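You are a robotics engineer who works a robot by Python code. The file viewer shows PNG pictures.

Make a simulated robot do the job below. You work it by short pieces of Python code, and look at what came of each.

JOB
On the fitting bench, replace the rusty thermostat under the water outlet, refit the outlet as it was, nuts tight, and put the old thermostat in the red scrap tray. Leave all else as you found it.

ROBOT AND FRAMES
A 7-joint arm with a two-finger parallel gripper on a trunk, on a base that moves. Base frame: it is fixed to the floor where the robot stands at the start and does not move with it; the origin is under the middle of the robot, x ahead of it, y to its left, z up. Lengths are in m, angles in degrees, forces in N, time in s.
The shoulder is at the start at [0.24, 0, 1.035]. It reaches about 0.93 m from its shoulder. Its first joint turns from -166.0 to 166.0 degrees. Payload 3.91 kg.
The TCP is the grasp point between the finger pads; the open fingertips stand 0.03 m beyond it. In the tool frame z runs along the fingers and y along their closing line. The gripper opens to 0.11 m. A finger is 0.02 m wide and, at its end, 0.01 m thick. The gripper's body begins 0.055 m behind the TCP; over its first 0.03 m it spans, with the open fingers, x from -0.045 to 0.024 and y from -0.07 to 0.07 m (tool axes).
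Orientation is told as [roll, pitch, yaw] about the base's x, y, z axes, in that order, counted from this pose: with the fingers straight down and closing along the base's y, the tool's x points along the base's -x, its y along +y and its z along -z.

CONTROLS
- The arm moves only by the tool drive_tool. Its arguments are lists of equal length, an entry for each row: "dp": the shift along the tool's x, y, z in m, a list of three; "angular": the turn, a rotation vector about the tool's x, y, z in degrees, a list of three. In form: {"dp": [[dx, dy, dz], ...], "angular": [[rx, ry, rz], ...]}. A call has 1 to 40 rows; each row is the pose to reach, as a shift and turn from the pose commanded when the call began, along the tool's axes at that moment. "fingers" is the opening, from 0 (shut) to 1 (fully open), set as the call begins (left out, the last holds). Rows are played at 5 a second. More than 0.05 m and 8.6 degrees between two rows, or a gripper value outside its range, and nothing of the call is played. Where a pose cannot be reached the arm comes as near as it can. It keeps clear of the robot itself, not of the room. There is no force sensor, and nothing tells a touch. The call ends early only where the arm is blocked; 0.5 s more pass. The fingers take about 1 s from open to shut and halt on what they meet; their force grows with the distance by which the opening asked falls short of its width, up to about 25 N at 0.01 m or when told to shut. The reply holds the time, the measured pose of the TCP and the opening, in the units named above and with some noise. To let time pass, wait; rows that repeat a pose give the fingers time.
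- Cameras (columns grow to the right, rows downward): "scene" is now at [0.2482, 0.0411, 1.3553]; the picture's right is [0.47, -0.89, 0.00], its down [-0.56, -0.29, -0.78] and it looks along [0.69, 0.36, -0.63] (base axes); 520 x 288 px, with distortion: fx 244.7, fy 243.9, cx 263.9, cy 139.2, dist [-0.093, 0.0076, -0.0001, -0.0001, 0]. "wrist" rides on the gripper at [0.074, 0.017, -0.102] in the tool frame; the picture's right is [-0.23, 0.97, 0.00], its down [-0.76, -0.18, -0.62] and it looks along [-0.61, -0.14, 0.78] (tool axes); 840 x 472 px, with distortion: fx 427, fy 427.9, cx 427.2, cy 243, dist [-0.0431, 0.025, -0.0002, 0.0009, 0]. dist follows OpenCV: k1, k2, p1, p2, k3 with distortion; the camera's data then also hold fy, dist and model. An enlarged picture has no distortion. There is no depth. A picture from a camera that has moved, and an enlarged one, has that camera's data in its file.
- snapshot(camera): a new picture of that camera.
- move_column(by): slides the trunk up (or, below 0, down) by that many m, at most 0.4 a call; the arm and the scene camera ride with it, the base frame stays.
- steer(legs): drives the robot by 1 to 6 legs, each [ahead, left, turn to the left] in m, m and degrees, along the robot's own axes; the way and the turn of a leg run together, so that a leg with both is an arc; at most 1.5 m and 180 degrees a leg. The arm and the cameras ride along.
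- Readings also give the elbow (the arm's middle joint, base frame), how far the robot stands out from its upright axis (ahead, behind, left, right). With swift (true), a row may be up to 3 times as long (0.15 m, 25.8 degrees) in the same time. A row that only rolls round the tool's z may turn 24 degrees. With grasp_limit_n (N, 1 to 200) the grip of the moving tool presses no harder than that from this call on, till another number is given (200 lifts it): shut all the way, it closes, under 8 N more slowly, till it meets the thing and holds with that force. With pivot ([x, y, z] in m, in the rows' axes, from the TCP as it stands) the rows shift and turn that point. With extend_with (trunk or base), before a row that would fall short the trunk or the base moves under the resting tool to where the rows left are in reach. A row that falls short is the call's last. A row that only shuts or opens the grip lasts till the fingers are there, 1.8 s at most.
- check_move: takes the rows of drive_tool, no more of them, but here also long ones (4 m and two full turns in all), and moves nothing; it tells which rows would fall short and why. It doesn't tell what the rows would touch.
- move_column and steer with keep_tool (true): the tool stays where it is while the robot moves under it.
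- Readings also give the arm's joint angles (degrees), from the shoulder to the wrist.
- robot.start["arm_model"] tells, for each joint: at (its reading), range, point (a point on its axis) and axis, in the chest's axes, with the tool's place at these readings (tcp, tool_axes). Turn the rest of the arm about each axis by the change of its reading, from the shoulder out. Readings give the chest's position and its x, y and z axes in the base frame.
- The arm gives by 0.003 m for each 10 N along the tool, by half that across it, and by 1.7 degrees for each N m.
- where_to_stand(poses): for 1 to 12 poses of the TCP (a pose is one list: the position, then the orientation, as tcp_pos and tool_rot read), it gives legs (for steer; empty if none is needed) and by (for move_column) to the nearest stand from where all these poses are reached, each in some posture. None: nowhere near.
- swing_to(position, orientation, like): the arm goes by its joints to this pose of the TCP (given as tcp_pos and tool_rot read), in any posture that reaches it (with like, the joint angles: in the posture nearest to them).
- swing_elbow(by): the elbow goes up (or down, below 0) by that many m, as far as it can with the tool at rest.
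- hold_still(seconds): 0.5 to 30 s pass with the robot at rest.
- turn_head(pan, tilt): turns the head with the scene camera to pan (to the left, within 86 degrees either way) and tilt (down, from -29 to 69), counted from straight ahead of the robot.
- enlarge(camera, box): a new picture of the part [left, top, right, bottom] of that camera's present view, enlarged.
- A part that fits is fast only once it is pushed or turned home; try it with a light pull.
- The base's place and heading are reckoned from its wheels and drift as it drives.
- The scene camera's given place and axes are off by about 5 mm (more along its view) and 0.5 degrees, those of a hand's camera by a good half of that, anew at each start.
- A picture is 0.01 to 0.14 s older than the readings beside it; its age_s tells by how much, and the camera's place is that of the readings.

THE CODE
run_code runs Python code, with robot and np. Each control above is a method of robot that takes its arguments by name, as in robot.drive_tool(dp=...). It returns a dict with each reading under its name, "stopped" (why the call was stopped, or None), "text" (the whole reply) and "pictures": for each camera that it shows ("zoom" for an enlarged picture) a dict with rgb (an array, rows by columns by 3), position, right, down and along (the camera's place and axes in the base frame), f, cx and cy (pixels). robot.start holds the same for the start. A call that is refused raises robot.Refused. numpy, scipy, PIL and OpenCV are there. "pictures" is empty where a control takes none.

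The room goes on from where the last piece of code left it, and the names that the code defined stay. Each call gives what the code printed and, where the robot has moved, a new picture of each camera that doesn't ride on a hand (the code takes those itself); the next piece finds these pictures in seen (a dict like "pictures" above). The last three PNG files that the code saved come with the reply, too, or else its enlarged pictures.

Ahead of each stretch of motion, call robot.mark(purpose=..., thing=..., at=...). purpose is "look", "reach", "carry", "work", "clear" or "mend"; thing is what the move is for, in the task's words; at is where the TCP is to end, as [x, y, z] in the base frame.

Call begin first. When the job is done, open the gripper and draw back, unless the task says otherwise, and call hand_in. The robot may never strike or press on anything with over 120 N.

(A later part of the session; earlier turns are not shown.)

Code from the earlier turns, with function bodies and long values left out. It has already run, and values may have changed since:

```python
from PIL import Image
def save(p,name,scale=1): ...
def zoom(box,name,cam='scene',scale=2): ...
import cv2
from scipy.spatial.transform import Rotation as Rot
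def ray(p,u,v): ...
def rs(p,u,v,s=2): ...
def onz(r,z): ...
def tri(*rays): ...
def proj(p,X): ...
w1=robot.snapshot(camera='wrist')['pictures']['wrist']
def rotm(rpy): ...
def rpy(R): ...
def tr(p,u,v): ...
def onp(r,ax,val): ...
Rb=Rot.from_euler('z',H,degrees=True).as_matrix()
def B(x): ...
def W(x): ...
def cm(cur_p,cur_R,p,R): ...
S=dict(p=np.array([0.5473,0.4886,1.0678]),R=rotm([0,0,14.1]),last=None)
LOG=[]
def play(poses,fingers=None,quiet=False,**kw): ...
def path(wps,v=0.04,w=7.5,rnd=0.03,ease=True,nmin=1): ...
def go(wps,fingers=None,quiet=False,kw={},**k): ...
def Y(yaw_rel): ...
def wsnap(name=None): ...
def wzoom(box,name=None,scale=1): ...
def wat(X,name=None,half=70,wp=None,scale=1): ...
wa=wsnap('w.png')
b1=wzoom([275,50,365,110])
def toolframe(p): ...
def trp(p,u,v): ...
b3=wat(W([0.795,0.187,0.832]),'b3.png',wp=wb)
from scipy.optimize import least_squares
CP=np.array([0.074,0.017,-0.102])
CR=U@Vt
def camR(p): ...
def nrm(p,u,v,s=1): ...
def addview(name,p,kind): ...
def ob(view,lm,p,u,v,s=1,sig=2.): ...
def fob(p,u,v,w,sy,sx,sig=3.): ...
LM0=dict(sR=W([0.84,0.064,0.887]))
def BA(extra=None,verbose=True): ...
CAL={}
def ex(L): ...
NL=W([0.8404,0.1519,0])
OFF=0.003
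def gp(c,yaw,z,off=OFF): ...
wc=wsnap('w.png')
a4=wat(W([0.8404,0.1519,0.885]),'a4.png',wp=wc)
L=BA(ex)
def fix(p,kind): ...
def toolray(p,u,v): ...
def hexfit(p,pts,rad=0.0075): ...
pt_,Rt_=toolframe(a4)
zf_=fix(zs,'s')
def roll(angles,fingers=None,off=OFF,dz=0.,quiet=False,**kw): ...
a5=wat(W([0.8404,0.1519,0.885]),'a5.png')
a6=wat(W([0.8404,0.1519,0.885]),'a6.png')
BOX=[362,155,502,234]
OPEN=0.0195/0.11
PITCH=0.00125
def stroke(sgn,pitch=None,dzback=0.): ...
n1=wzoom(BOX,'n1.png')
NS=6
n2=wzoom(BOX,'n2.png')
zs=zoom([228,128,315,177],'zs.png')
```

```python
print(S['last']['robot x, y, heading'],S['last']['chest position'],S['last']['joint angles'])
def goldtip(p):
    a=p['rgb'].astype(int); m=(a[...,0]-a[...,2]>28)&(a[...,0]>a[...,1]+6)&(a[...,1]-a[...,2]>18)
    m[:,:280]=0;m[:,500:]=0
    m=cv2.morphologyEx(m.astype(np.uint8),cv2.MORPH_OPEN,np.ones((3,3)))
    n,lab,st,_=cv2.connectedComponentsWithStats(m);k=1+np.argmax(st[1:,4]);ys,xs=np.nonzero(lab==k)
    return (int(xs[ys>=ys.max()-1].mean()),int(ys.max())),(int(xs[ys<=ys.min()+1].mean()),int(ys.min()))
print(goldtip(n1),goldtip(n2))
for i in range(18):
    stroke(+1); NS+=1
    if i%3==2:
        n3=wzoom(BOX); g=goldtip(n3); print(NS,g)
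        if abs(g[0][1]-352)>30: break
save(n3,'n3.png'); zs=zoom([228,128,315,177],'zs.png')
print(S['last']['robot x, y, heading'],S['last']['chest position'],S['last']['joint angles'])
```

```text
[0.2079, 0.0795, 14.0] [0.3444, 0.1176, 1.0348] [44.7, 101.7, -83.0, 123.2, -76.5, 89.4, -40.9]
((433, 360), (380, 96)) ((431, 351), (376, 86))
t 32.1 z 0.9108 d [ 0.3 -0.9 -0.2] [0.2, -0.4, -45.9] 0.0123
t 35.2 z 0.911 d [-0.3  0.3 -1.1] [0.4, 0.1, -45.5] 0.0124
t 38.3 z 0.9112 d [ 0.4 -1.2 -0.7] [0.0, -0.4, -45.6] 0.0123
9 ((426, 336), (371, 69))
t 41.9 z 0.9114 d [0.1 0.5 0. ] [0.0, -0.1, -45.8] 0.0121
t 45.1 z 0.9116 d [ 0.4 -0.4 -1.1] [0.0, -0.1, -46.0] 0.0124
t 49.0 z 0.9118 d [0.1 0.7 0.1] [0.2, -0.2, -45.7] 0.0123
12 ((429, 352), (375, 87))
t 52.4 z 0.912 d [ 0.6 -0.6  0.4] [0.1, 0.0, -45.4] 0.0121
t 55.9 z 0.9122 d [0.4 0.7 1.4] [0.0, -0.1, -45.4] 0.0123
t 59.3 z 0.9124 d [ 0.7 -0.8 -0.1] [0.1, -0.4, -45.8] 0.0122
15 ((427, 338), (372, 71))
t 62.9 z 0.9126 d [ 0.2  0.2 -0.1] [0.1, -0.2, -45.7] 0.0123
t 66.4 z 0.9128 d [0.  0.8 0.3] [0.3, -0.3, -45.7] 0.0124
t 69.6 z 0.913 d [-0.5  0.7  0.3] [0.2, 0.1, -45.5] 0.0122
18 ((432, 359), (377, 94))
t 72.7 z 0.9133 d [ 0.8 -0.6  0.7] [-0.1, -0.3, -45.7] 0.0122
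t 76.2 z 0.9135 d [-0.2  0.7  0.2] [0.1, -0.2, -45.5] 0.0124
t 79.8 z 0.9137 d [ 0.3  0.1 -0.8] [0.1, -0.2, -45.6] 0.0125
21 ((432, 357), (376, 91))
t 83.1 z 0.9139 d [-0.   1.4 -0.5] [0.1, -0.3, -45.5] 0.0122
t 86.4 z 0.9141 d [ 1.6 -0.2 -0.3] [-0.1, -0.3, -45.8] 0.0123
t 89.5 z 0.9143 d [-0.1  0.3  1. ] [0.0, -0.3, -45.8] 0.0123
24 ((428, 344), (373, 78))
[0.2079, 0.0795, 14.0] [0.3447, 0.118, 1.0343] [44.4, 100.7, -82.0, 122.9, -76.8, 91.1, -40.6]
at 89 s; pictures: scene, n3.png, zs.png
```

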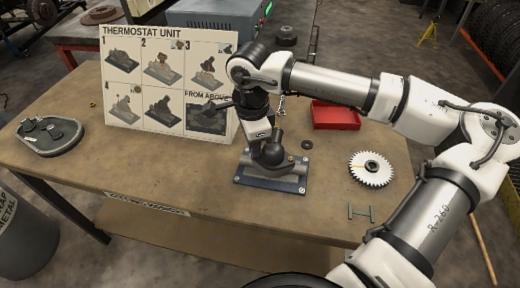

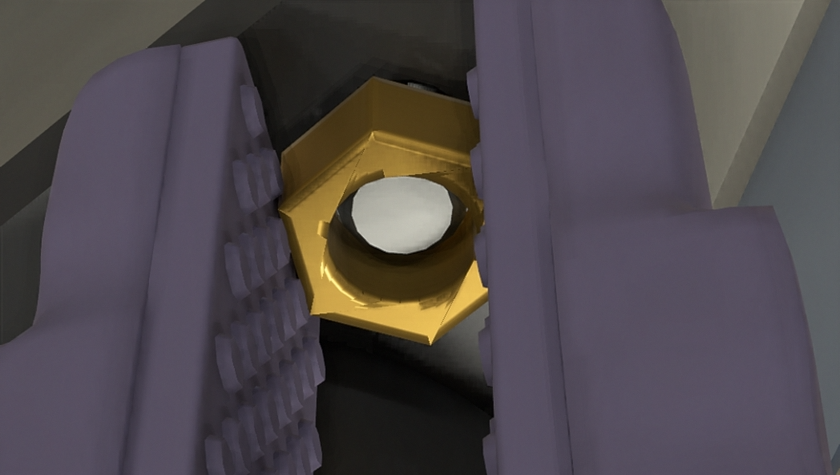

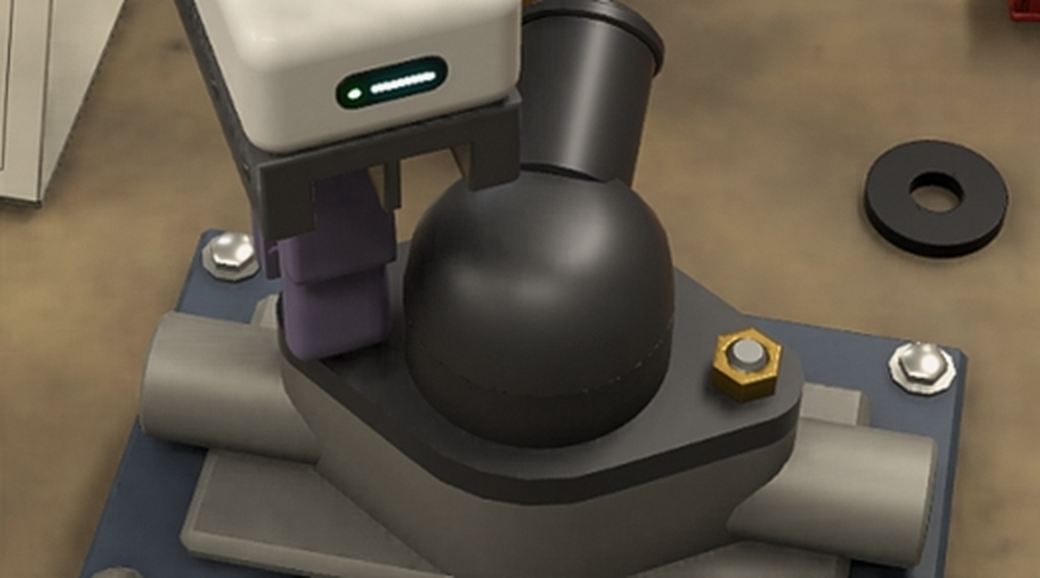

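```python
def studgap(p):
    g=goldtip(p)[0]; a=p['rgb'].astype(float)
    u0=int(g[0]-28-0.0); col=a[:,u0-12:u0+12].mean(1)
    grey=(col[:,2]>0.8*col[:,0])&(col[:,0]>70)
    vs=[v for v in range(g[1]-185,g[1]-30) if grey[v]]
    return (g[1]-max(vs)) if vs else None
print(studgap(n1),studgap(n2),studgap(n3))
for i in range(4):
    stroke(+1); NS+=1
n3=wzoom(BOX); gap=studgap(n3); print(NS,gap)
PULL=0.0012; pulled=0
for i in range(6):
    stroke(+1,pitch=PITCH+6*PULL,dzback=-pulled); pulled=PULL; NS+=1
    n3=wzoom(BOX); g2=studgap(n3); print(NS,g2,goldtip(n3))
    if g2 is None or g2-gap>6: break
    gap=g2
save(n3,'n3.png'); zs=zoom([228,128,315,177],'zs.png')
```

```text
48 57 92
t 92.6 z 0.9145 d [-0.  -0.3 -0.1] [-0.2, -0.2, -45.6] 0.0123
t 95.9 z 0.9147 d [-0.5  0.2 -0. ] [0.2, -0.2, -45.5] 0.0123
t 99.5 z 0.9149 d [0.1 0.5 1.2] [0.1, -0.2, -45.6] 0.0123
t 102.7 z 0.9151 d [ 0.9  0.1 -0.1] [0.0, -0.2, -45.6] 0.0121
28 92
t 106.3 z 0.9165 d [ 0.8 -0.3 -0.5] [0.1, 0.1, -45.7] 0.0123
29 111 ((429, 345), (374, 80))
at 106 s; pictures: scene, n3.png, zs.png
```

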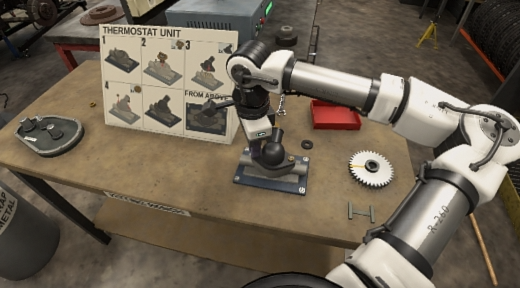

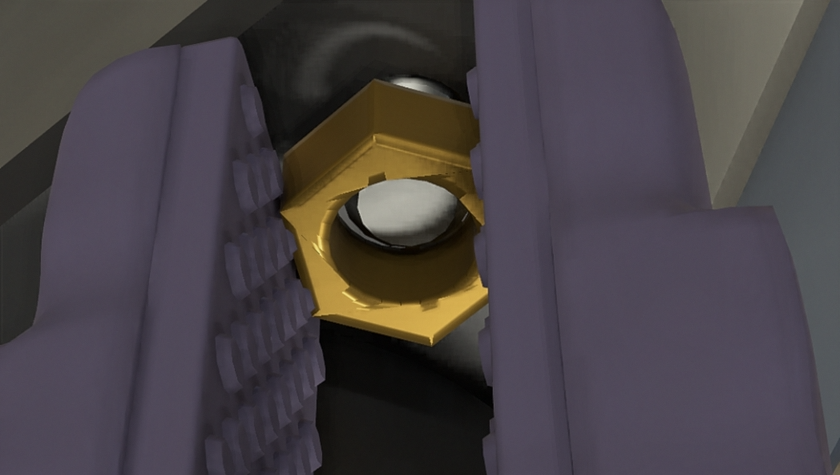

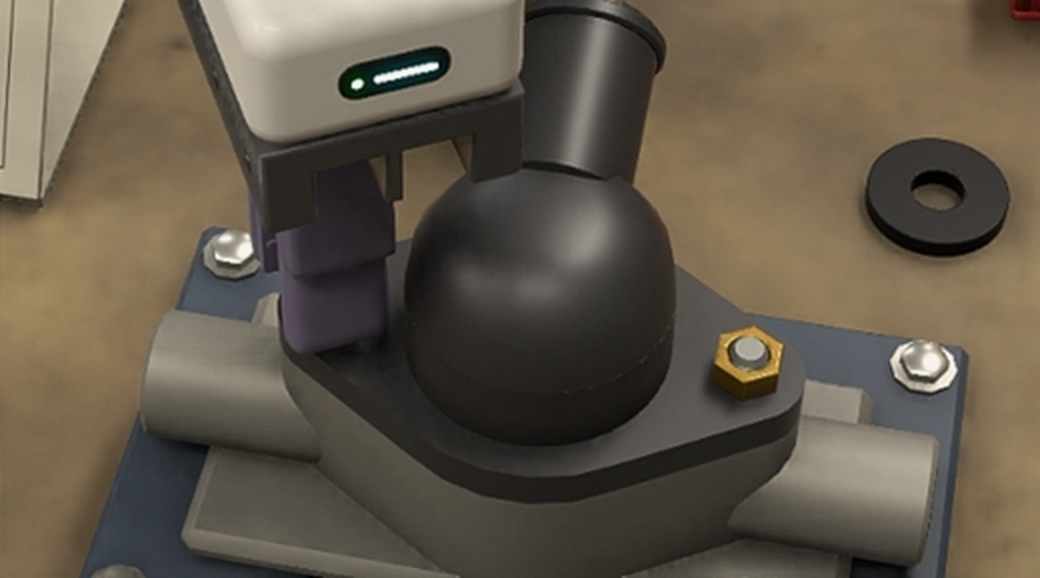

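```python
print(hexfit(n3,[(377,134),None,None,(432,345),(314,316),(281,212)]))
wd=wsnap('w.png')
def sweep(pa,pb,c,half,zs_,res=0.0007,blur=1.0):
    g=np.arange(-half,half,res);N,T=np.meshgrid(g,g);out=[]
    ims=[cv2.GaussianBlur(p['rgb'].astype(np.float32).mean(2),(0,0),blur) for p in (pa,pb)]
    for z in zs_:
        X=(Rb@np.stack([c[0]+N.ravel(),c[1]+T.ravel(),np.full(N.size,z)])).T;v=[]
        for p,im in zip((pa,pb),ims):
            uv=proj(p,X).astype(np.float32).reshape(*N.shape,2);a=cv2.remap(im,uv[...,0],uv[...,1],cv2.INTER_LINEAR,borderValue=np.nan)
            a=cv2.GaussianBlur(a,(0,0),1.5)-cv2.GaussianBlur(a,(0,0),10);v.append(a)
        k=np.isfinite(v[0])&np.isfinite(v[1]);out.append(np.corrcoef(v[0][k],v[1][k])[0,1] if k.sum()>500 else np.nan)
    out=np.array(out);return (round(zs_[np.nanargmax(out)],4),round(np.nanmax(out),2)) if np.isfinite(out).any() else None
zz=np.arange(0.805,0.835,0.0005)
for c in [(0.75,0.25),(0.8,0.25),(0.74,0.17),(0.93,0.2),(0.87,0.24)]:
    print(c,[sweep(fix(a,'w'),fix(b,'w'),c,0.03,zz) for a,b in ((w1,wd),(w1,wa),(wa,wd),(wc,wd))])
# plate's lower corner, front left
print(B(onp(ray(fix(b1,'w'),209,230),1,L['pc'][1])),B(onp(ray(fix(b3,'w'),255,216),1,L['pc'][1])))
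print(B(tri(ray(fix(b1,'w'),209,230),ray(fix(b3,'w'),255,216))[0]))
zp=zoom([228,165,288,199],'zp.png')
```

```text
(array([-0.0034, -0.0001,  0.0251]), np.float64(0.005620993596561874), np.float64(0.04787441461531665))
(0.75, 0.25) [None, (np.float64(0.8205), np.float64(0.93)), None, None]
(0.8, 0.25) [None, None, None, None]
(0.74, 0.17) [None, (np.float64(0.821), np.float64(0.36)), None, None]
(0.93, 0.2) [(np.float64(0.8225), np.float64(0.55)), None, None, None]
(0.87, 0.24) [None, None, None, None]
[0.7788 0.1992 0.8153] [0.7822 0.1983 0.8226]
[0.785  0.1992 0.8287]
at 106 s; pictures: w.png, zp.png
```

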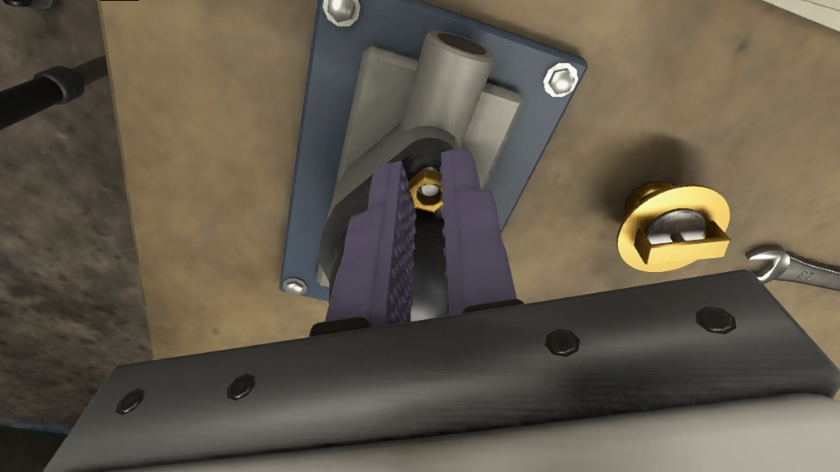

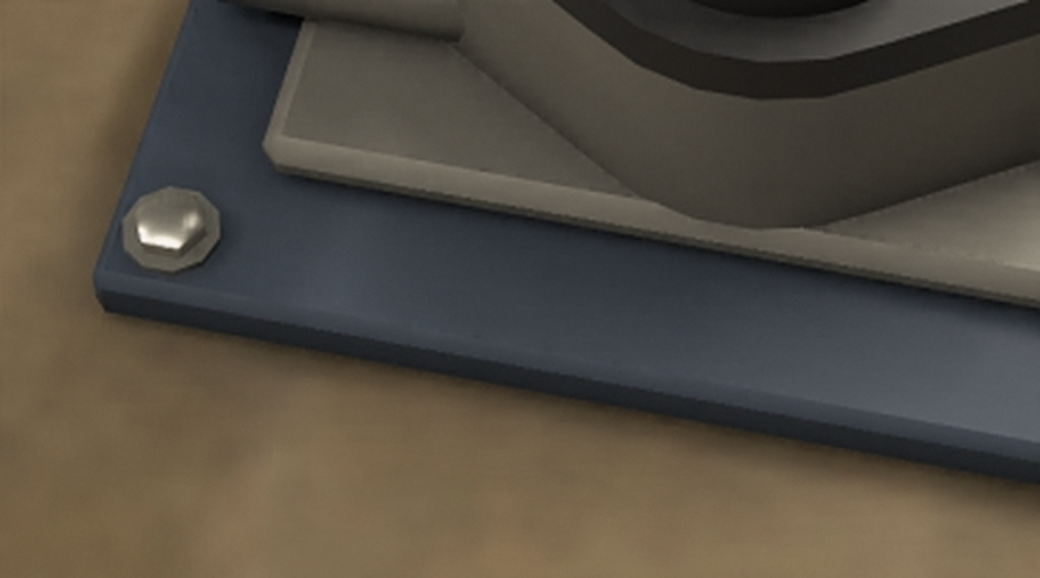

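```python
d1=wzoom([515,52,605,106]); d2=wzoom([250,262,340,316]); d3=wzoom([590,170,760,290],'d3.png')
RELZ_L=0.9151; POSE_L=(S['p'].copy(),S['R'].copy())
robot.mark(purpose='carry',thing='left nut',at=list(W([0.745,0.212,0.8515])))
r=go([(S['p']+[0,0,0.009],S['R'])],v=0.005)
n4=wzoom(BOX,'n4.png')
im=np.hstack([cv2.resize(d1['rgb'],None,fx=1,fy=1),d2['rgb']]);Image.fromarray(im).save('d12.png');print(d1['rgb'].shape)
```

```text
t 107.4 cmd [0.8389 0.1545 0.9255] [  0.    0.  -45.8] | meas-cmd mm [0.6 1.2 0.3] [0.1, -0.1, -45.6] grip 0.0123 stop None
(475, 840, 3)
at 107 s; pictures: scene, d3.png, n4.png, d12.png
```

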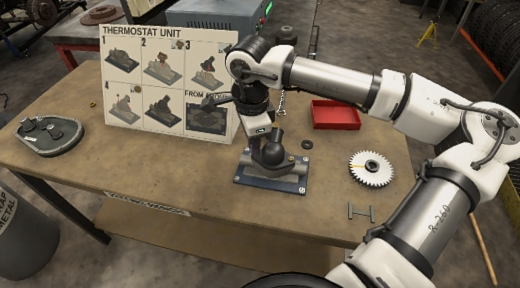

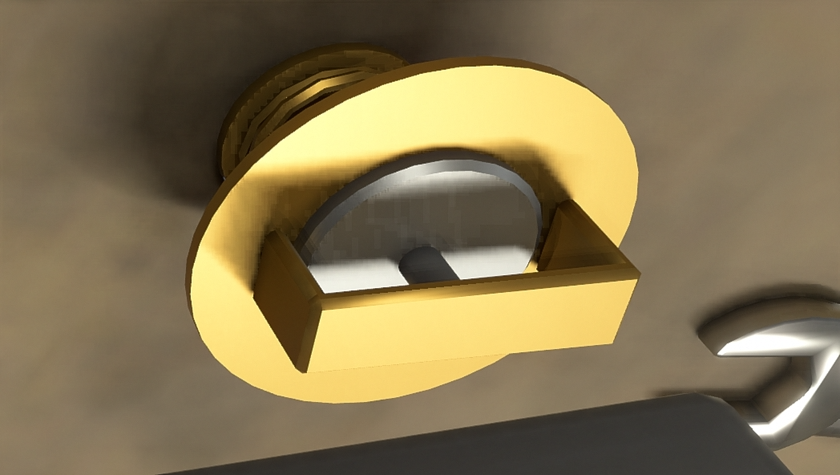

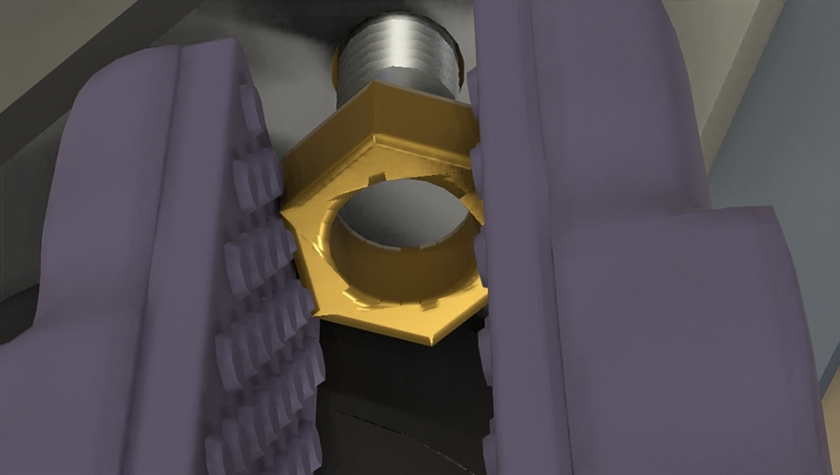

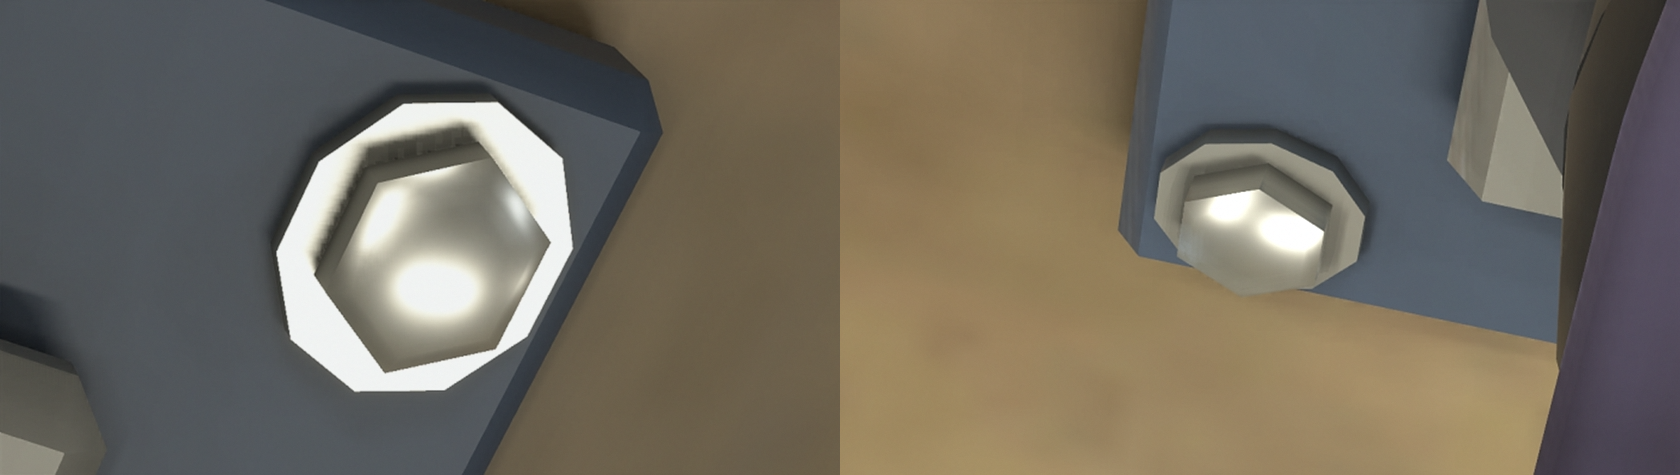

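```python
addview('wd',d1,'w')
ob('wd','bl',d1,*np.mean([(377,183),(491,160),(550,243),(496,348),(385,372),(323,283)],0))
ob('wd','fr',d2,*np.mean([(345,201),(418,189),(484,230),(477,283),(404,295),(338,256)],0))
ob('wd','sL',n3,402,196,1,6)
PARK_L=W([0.745,0.212,0.8515])
rows=path([(PARK_L+[0,0,0.074],S['R']),(PARK_L+[0,0,0.006],S['R'])],v=0.028,rnd=0.04)+[(PARK_L+[0,0,0.002],S['R']),(PARK_L,S['R'])]
r=play(rows)
n5=wzoom(BOX,'n5.png'); we=wsnap('w.png'); zp=zoom([195,185,265,224],'zp.png')
```

```text
t 109.6 cmd [0.745  0.212  0.8515] [  0.    0.  -45.8] | meas-cmd mm [-1.3 -0.9 -0.9] [0.1, -0.1, -45.6] grip 0.0123 stop None
at 110 s; pictures: scene, n5.png, w.png, zp.png
```

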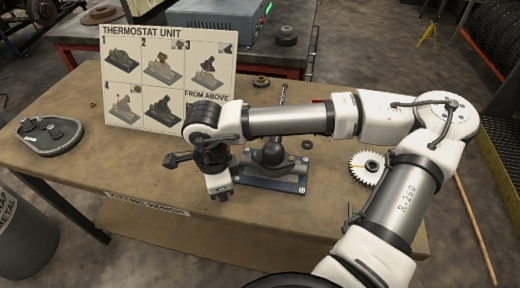

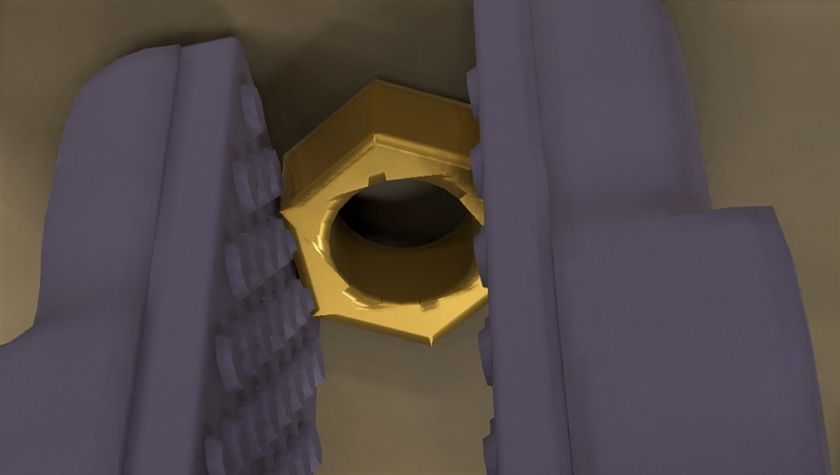

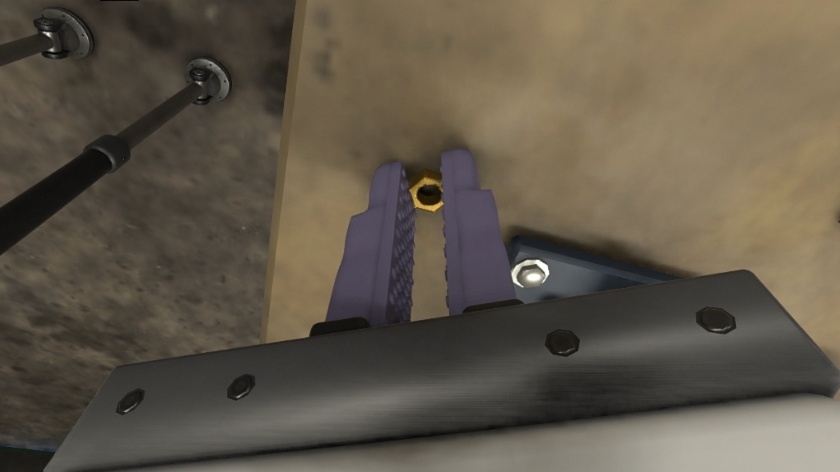

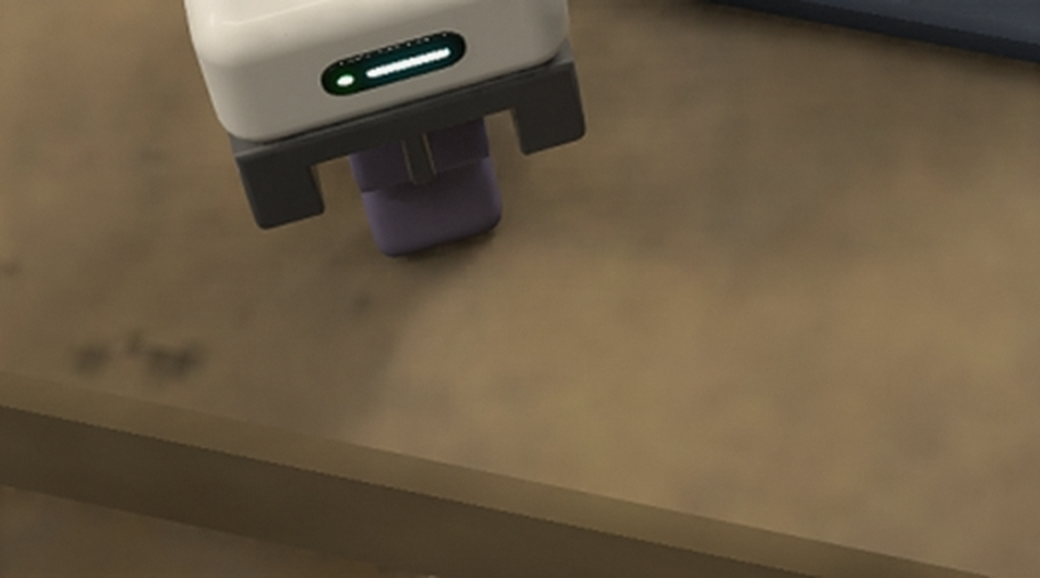

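```python
e1=wzoom([485,245,575,299],'e1.png')
print([sweep(fix(we,'w'),fix(b,'w'),c,0.022,zz) for b,c in ((wa,(0.745,0.262)),(w1,(0.745,0.262)),(w1,(0.79,0.25)),(wa,(0.79,0.25)))])
robot.mark(purpose='clear',thing='left nut',at=list(PARK_L+[0,0,0.03]))
r=play([(S['p'],S['R'])],fingers=0.021/0.11)
n6=wzoom(BOX,'n6.png'); print(goldtip(n5),goldtip(n6))
```

```text
[None, None, (np.float64(0.8105), np.float64(0.75)), None]
t 110.6 cmd [0.745  0.212  0.8515] [  0.    0.  -45.8] | meas-cmd mm [-1.1 -0.5 -1. ] [0.1, 0.0, -45.6] grip 0.0213 stop None
((429, 347), (376, 79)) ((389, 474), (375, 75))
at 111 s; pictures: scene, e1.png, n6.png
```

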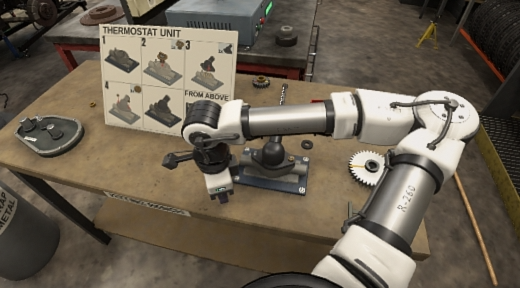

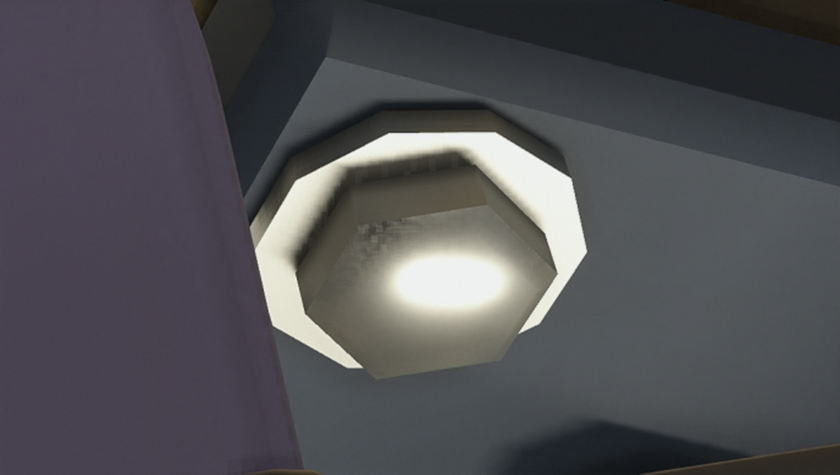

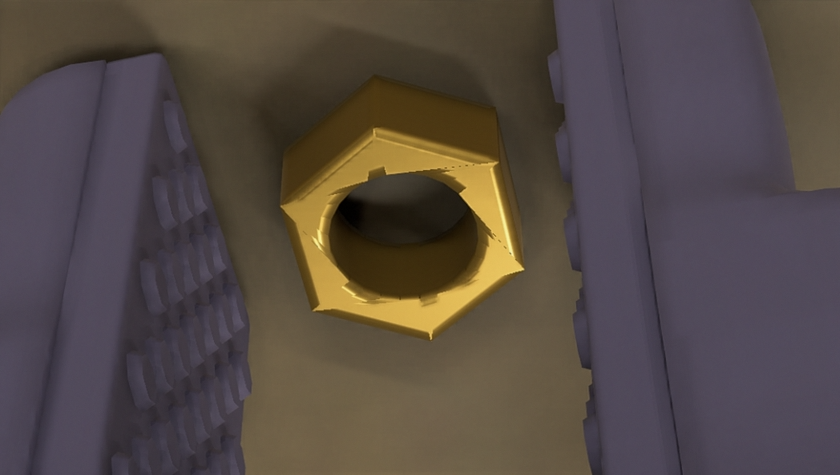

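```python
addview('we',e1,'w')
ob('we','fl',e1,*np.mean([(359,227),(486,205),(557,273),(500,360),(377,379),(305,314)],0)); ob('we','pc',e1,327,57)
LM0['fr']=W([0.7927,0.028,0.8347])
_ex=ex
def ex(L): return _ex(L)+[(L['fr'][2]-L['fl'][2])/2e-4]+list((L['fl']+L['bl']+L['fr']+L['br'])[:2]/4/3e-4-(L['sL']+L['sR'])[:2]/2/3e-4)
L=BA(ex)
NR=L['sR'].copy()
p1,R1=gp(NR,-120,0.934,off=-OFF)
robot.mark(purpose='reach',thing='right nut of the water outlet',at=[NR[0],NR[1],0.9095])
r=go([(S['p']+[0,0,0.03],S['R']),(W([0.775,0.165,0.965]),Y(-85)),(p1+[0,0,0.033],R1),(p1,R1)],v=0.035,rnd=0.025)
wf=wsnap('w.png'); g1=wat(NR,'g1.png',wp=wf); zs=zoom([228,128,315,177],'zs.png')
```

```text
cost 10.984831870886875 n 202 114
wrist d (tool axes) mm [ 1.5209  0.4922 -1.4342] [-0.0016 -0.0214 -0.1164] sd [0.3692 1.0899 1.4184]
scene [-3.3695 -1.3473  5.8807] [-0.0791 -0.1579  0.2742]
finger [0.0099 0.0008 0.0293] [0.0002 0.0001 0.0017]
bl [0.8889 0.1892 0.836 ] [0.4 0.5 1.8]
br [0.8884 0.0293 0.8361] [0.8 0.9 1.8]
fl [0.793  0.1892 0.836 ] [0.3 0.3 1.8]
fr [0.7931 0.0302 0.836 ] [0.5 0.8 1.8]
hc [0.8067 0.1759 0.837 ] [1.3 0.9 4. ]
n0 [0.8444 0.1588 0.8869] [0.3 0.4 1.7]
n1 [0.848  0.1524 0.8869] [0.3 0.4 1.7]
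n2 [0.8443 0.146  0.8869] [0.3 0.4 1.7]
n3 [0.8369 0.146  0.8869] [0.3 0.4 1.7]
n4 [0.8333 0.1524 0.8869] [0.3 0.4 1.7]
n5 [0.8369 0.1588 0.8869] [0.3 0.4 1.7]
n6 [0.8444 0.1588 0.8808] [0.3 0.4 1.8]
pc [0.785  0.1972 0.832 ] [0.3 0.3 1.8]
sL [0.8407 0.1524 0.8885] [0.2 0.4 1.7]
sR [0.8408 0.0665 0.8885] [0.6 0.7 1.7]
t 113.5 cmd [0.8393 0.0639 0.934 ] [   0.     0.  -105.8] | meas-cmd mm [-0.3 -1.  -0.6] [-0.1, -0.1, -105.7] grip 0.0213 stop None
at 113 s; pictures: scene, w.png, g1.png, zs.png
```

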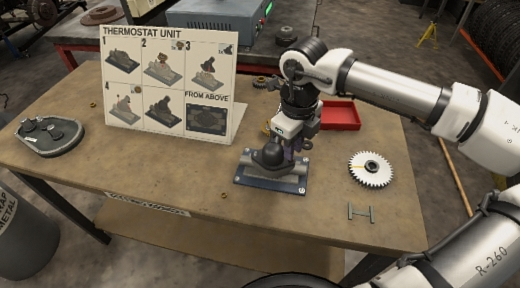

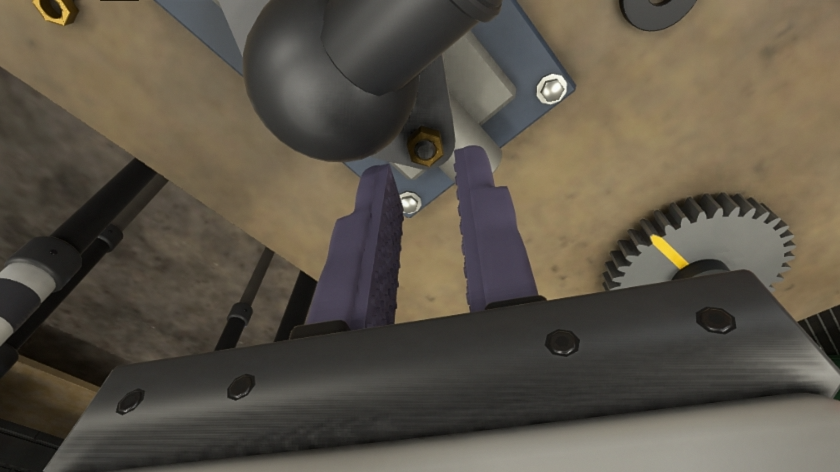

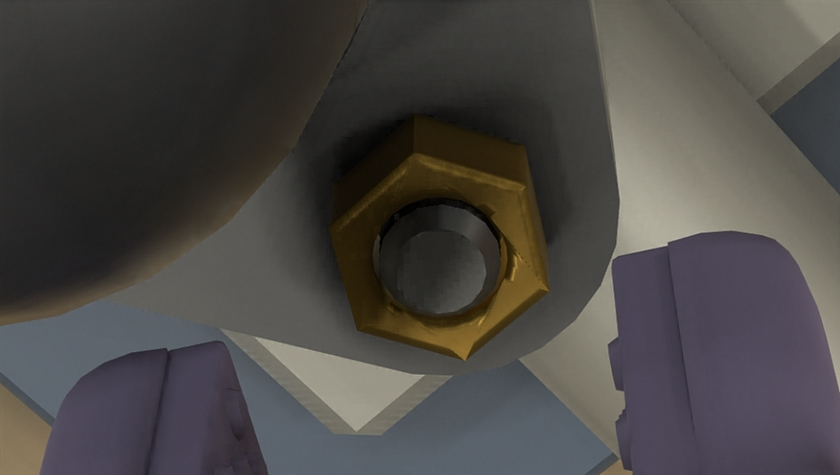

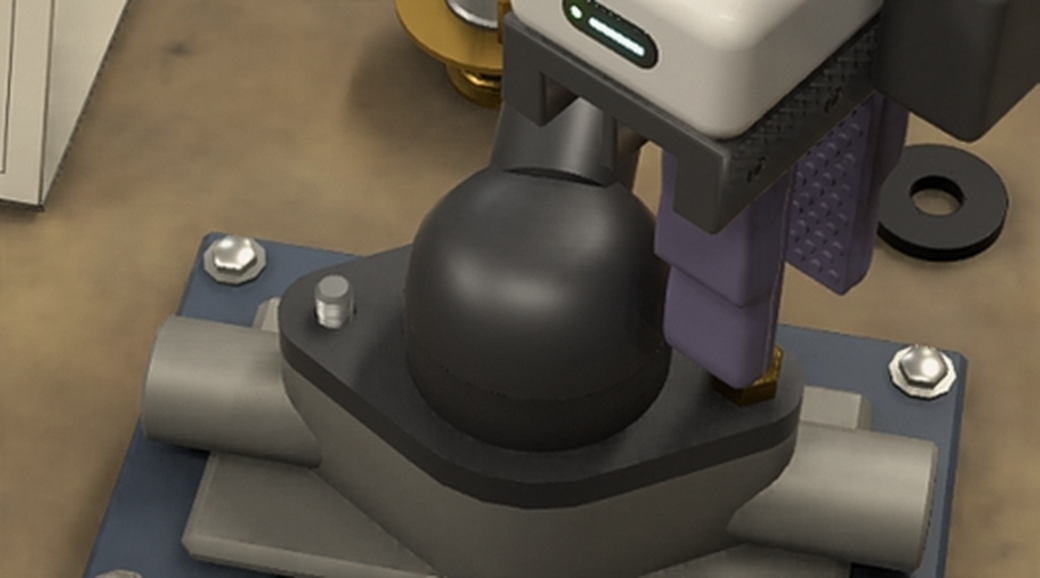

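```python
addview('wf',g1,'w'); ob('wf','sR',g1,442,272,1,3)
L=BA(ex,verbose=False); print(B(L['sL']),B(L['sR']),CAL['dv']['wf'])
pts=[(414,153),(527,186),(550,290),(466,360),(358,331),(330,231)]
P=np.array([onz(ray(fix(g1,'w'),u,v),L['n0'][2]) for u,v in pts]);c=P.mean(0)
print(B(c),np.linalg.norm(P-c,axis=1),np.degrees(np.arctan2(*(P-c)[:,1::-1].T)))
NR=L['sR'].copy()
r=go([gp(NR,-120,0.9098,off=-OFF)],v=0.012)
g2=wzoom(BOX,'g2.png'); zs=zoom([228,128,315,177],'zs.png')
```

```text
[0.8407 0.1522 0.8883] [0.8409 0.0652 0.8883] [-0.0001  0.0003 -0.0001  0.001   0.0002 -0.0003]
[0.8409 0.0647 0.8866] [0.0075 0.0075 0.0074 0.0074 0.0075 0.0074] [  73.9083   14.2264  -45.5877 -106.0293 -165.8243  135.1577]
t 114.7 cmd [0.8394 0.0626 0.9098] [   0.     0.  -105.8] | meas-cmd mm [0.2 0.3 0. ] [-0.1, -0.1, -105.7] grip 0.0213 stop None
at 115 s; pictures: scene, g2.png, zs.png
```

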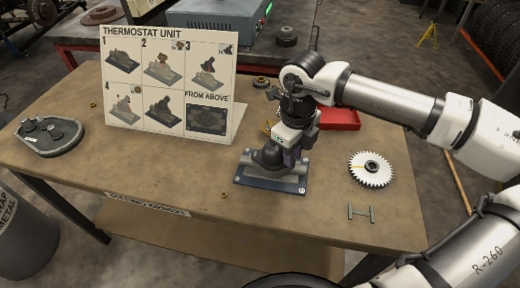

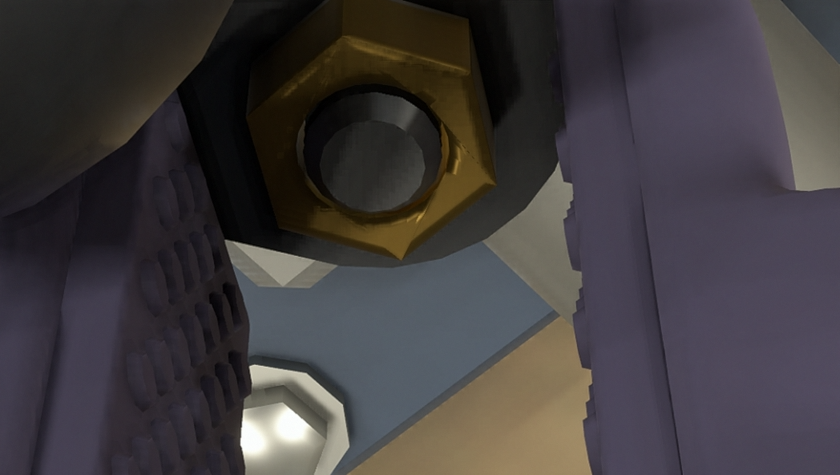

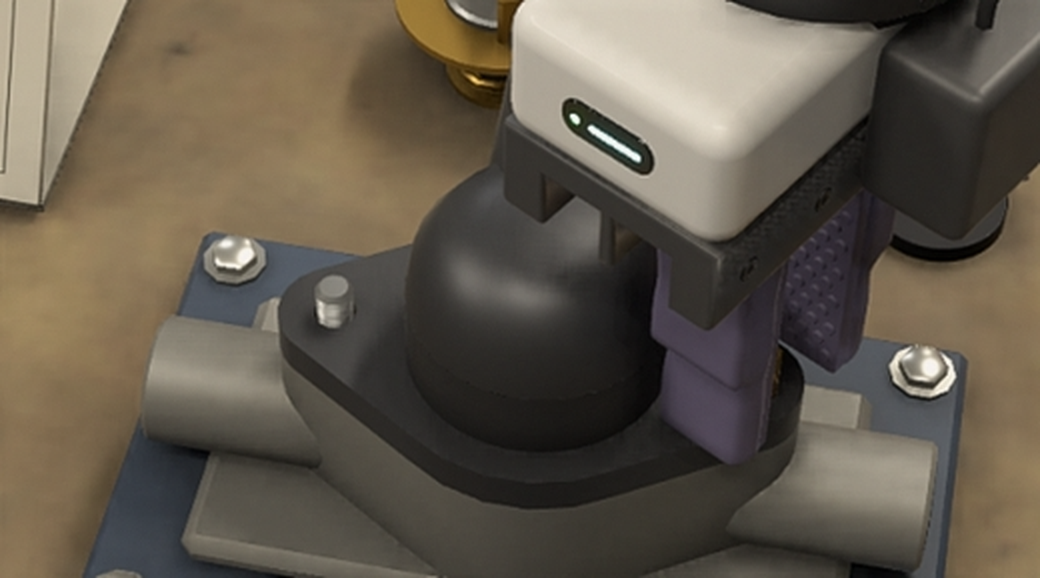

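```python
print(hexfit(g2,[(344,36),(470,73),(497,184),(402,261),(280,228),(247,121)]))
BOXR=[355,138,495,217]
def stroke(sgn,off,pitch=None,dzback=0.,first=False):
    pitch=PITCH if pitch is None else pitch
    if not first: roll([0,-sgn*20,-sgn*43,-sgn*60],fingers=OPEN,off=off,dz=dzback,quiet=True)
    r=roll([0,sgn*18,sgn*41,sgn*60],fingers=0,off=off,dz=sgn*pitch/6,quiet=True)
    print('t',r['clock'],'z',round(S['p'][2],4),'d',np.round(1000*B(np.array(r['tcp_pos'])-S['p']),1),r['tool_rot'],r['grip_width'])
    if not 0.0112<r['grip_width']<0.0131: raise RuntimeError('grip width odd')
    return r
robot.mark(purpose='work',thing='right nut of the water outlet',at=[NR[0],NR[1],0.915])
stroke(+1,-OFF,first=True); g3=wzoom(BOXR,'g3.png')
for i in range(5): stroke(+1,-OFF)
NS=6; g4=wzoom(BOXR,'g4.png'); zs=zoom([228,128,315,177],'zs.png')
```

```text
(array([ 0.0033, -0.0005,  0.0248]), np.float64(-0.10364347370394), np.float64(0.06845706590066648))
t 116.4 z 0.91 d [-0.2  0.4 -0.2] [-0.2, -0.2, -45.7] 0.0124
t 119.5 z 0.9102 d [0.1 1.  2.4] [-0.2, -0.1, -45.5] 0.0126
t 122.9 z 0.9104 d [-0.4 -0.1 -1.1] [-0.1, 0.3, -45.4] 0.0121
t 126.2 z 0.9106 d [-0.6 -0.  -2.1] [-0.1, -0.2, -45.5] 0.0122
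t 129.5 z 0.9108 d [-1.1  1.5 -0.3] [-0.3, 0.1, -45.4] 0.0124
t 133.1 z 0.9111 d [-0.9  1.1  0.9] [0.0, 0.3, -45.5] 0.0122
at 133 s; pictures: scene, g3.png, g4.png, zs.png
```

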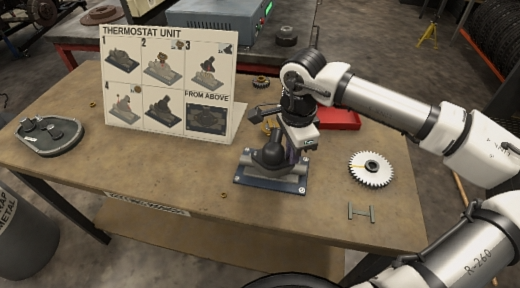

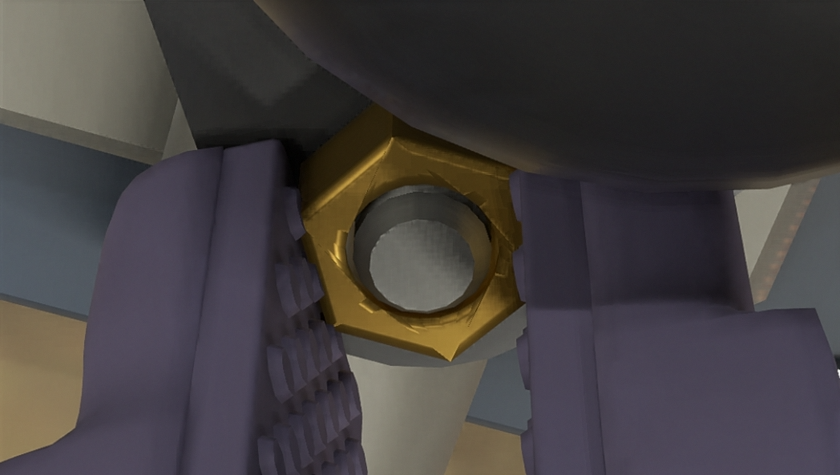

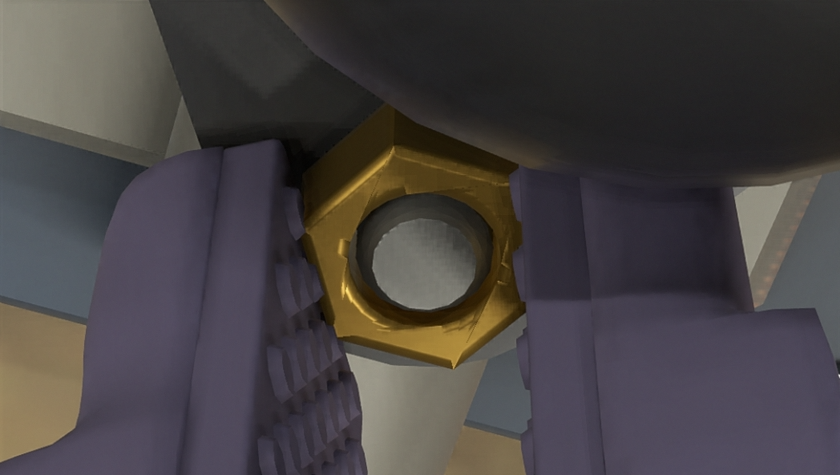

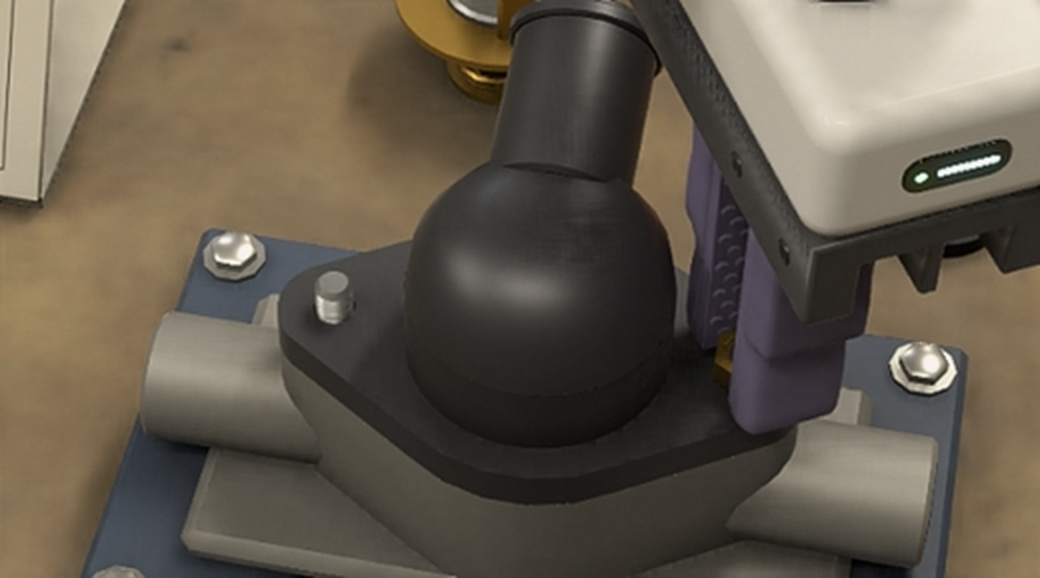

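```python
for i in range(17): stroke(+1,-OFF)
NS=23; g5=wzoom(BOXR,'g5.png')
stroke(+1,-OFF,pitch=PITCH+6*0.0015); NS=24; pulled=0.0015
g6=wzoom(BOXR,'g6.png')
```

```text
t 136.4 z 0.9113 d [-1.  -0.6  0. ] [0.0, 0.0, -45.8] 0.0123
t 139.9 z 0.9115 d [ 0.2 -0.8 -0.7] [0.1, -0.1, -45.5] 0.0126
t 143.0 z 0.9117 d [-0.8  0.3 -0.1] [-0.2, 0.2, -45.6] 0.0123
t 146.5 z 0.9119 d [ 0.5  1.7 -1.5] [-0.3, 0.0, -45.6] 0.0122
t 149.8 z 0.9121 d [-1.2  2.   0.1] [0.0, 0.2, -45.4] 0.0122
t 153.3 z 0.9123 d [-1.4  1.2  0.3] [-0.1, 0.2, -45.3] 0.0124
t 156.8 z 0.9125 d [0.2 0.2 0.2] [0.0, 0.3, -45.1] 0.0124
t 160.2 z 0.9127 d [-1.1 -0.3 -1.1] [0.0, 0.0, -45.7] 0.0123
t 163.3 z 0.9129 d [ 0.2  1.2 -0.7] [0.2, -0.2, -45.5] 0.0125
t 166.5 z 0.9131 d [-0.7  1.8  0.2] [-0.2, -0.1, -45.6] 0.0124
t 169.9 z 0.9133 d [-1.1  0.9 -0.1] [0.1, 0.3, -45.6] 0.0122
t 173.0 z 0.9136 d [-1.1  1.9  0.1] [-0.2, 0.2, -45.3] 0.0123
t 176.3 z 0.9138 d [-1.4  0.7  0.8] [-0.2, 0.0, -45.6] 0.0123
t 179.6 z 0.914 d [-0.9  0.6 -1.1] [-0.2, 0.2, -45.5] 0.0122
t 182.9 z 0.9142 d [-0.8  0.5  0.5] [-0.1, 0.0, -45.5] 0.0121
t 186.2 z 0.9144 d [-0.8  0.3 -0.9] [-0.1, 0.0, -45.4] 0.0124
t 189.3 z 0.9146 d [ 0.5  0.9 -1.2] [0.0, 0.4, -45.5] 0.0125
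t 192.4 z 0.9163 d [-0.7  0.7 -1.9] [0.1, 0.3, -45.5] 0.0125
at 192 s; pictures: scene, g5.png, g6.png
```

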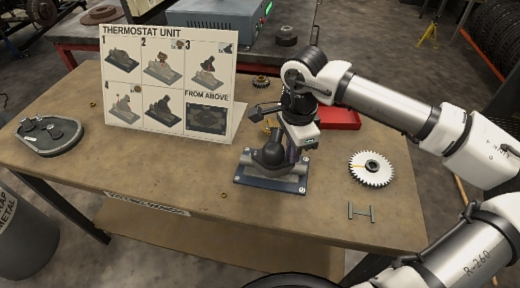

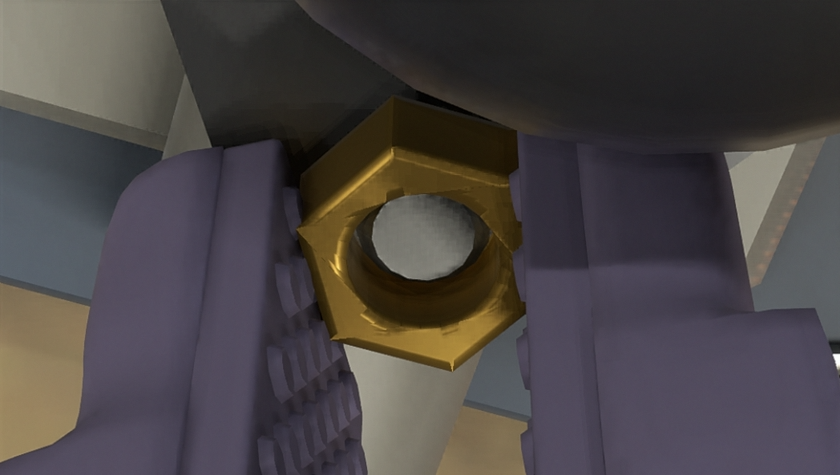

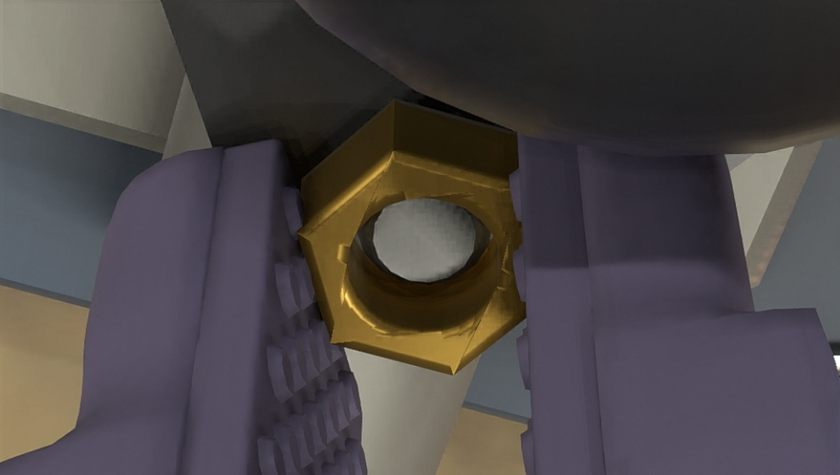

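```python
stroke(+1,-OFF,pitch=PITCH+6*0.0015,dzback=-pulled); NS+=1
g7=wzoom(BOXR,'g7.png')
```

```text
t 195.8 z 0.9165 d [-0.2 -0.3  0.3] [0.3, 0.1, -45.4] 0.012
at 196 s; pictures: scene, g7.png
```

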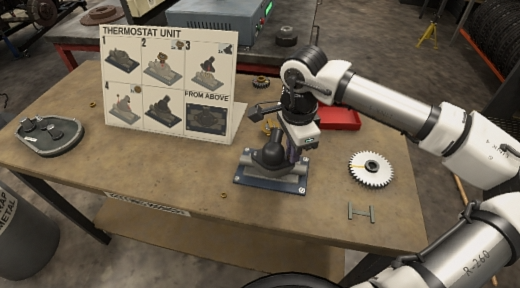

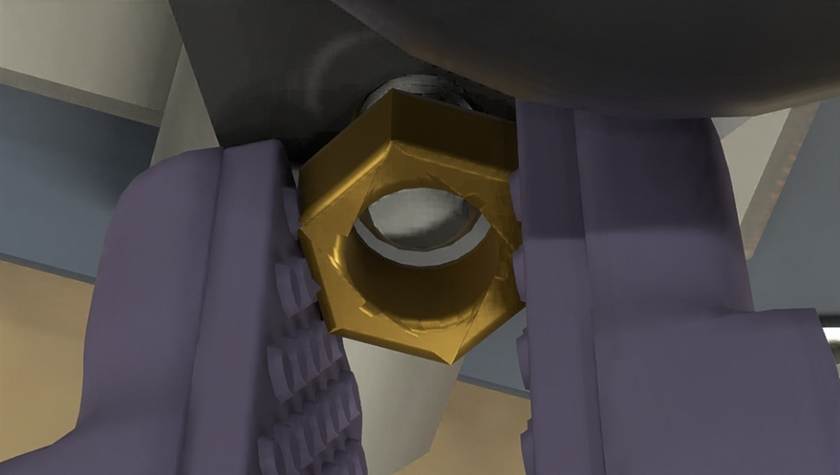

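```python
print(hexfit(g7,[(392,141),None,None,(451,364),(330,333),(298,231)]))
PARK_R=W([0.745,0.03,0.8505])
robot.mark(purpose='carry',thing='right nut',at=list(PARK_R))
Rr=S['R']
rows=[(S['p']+[0,0,0.004],Rr)]
p_=S['p'].copy(); S['p']=rows[0][0]
rows+=path([(np.array([p_[0],p_[1],0.932]),Rr),(np.array([PARK_R[0],PARK_R[1],0.925]),Rr),(PARK_R+[0,0,0.006],Rr)],v=0.028,rnd=0.035)+[(PARK_R+[0,0,0.002],Rr),(PARK_R,Rr)]
S['p']=p_
print(np.round([B(a) for a,b in rows],4))
r=play(rows)
g8=wzoom(BOXR,'g8.png')
```

```text
(array([ 0.0025, -0.0002,  0.0257]), np.float64(-0.6698013995976275), np.float64(0.1561668303725815))
[[0.8424 0.0626 0.9205]
 [0.838  0.0612 0.9317]
 [0.8138 0.053  0.9299]
 [0.7896 0.0449 0.9282]
 [0.7655 0.0369 0.9257]
 [0.7476 0.0309 0.9099]
 [0.745  0.03   0.8846]
 [0.745  0.03   0.8655]
 [0.745  0.03   0.8565]
 [0.745  0.03   0.8525]
 [0.745  0.03   0.8505]]
t 198.3 cmd [0.745  0.03   0.8505] [  0.    0.  -45.8] | meas-cmd mm [-0.9  0.6  0.1] [0.1, 0.1, -45.6] grip 0.012 stop None
at 198 s; pictures: scene, g8.png
```

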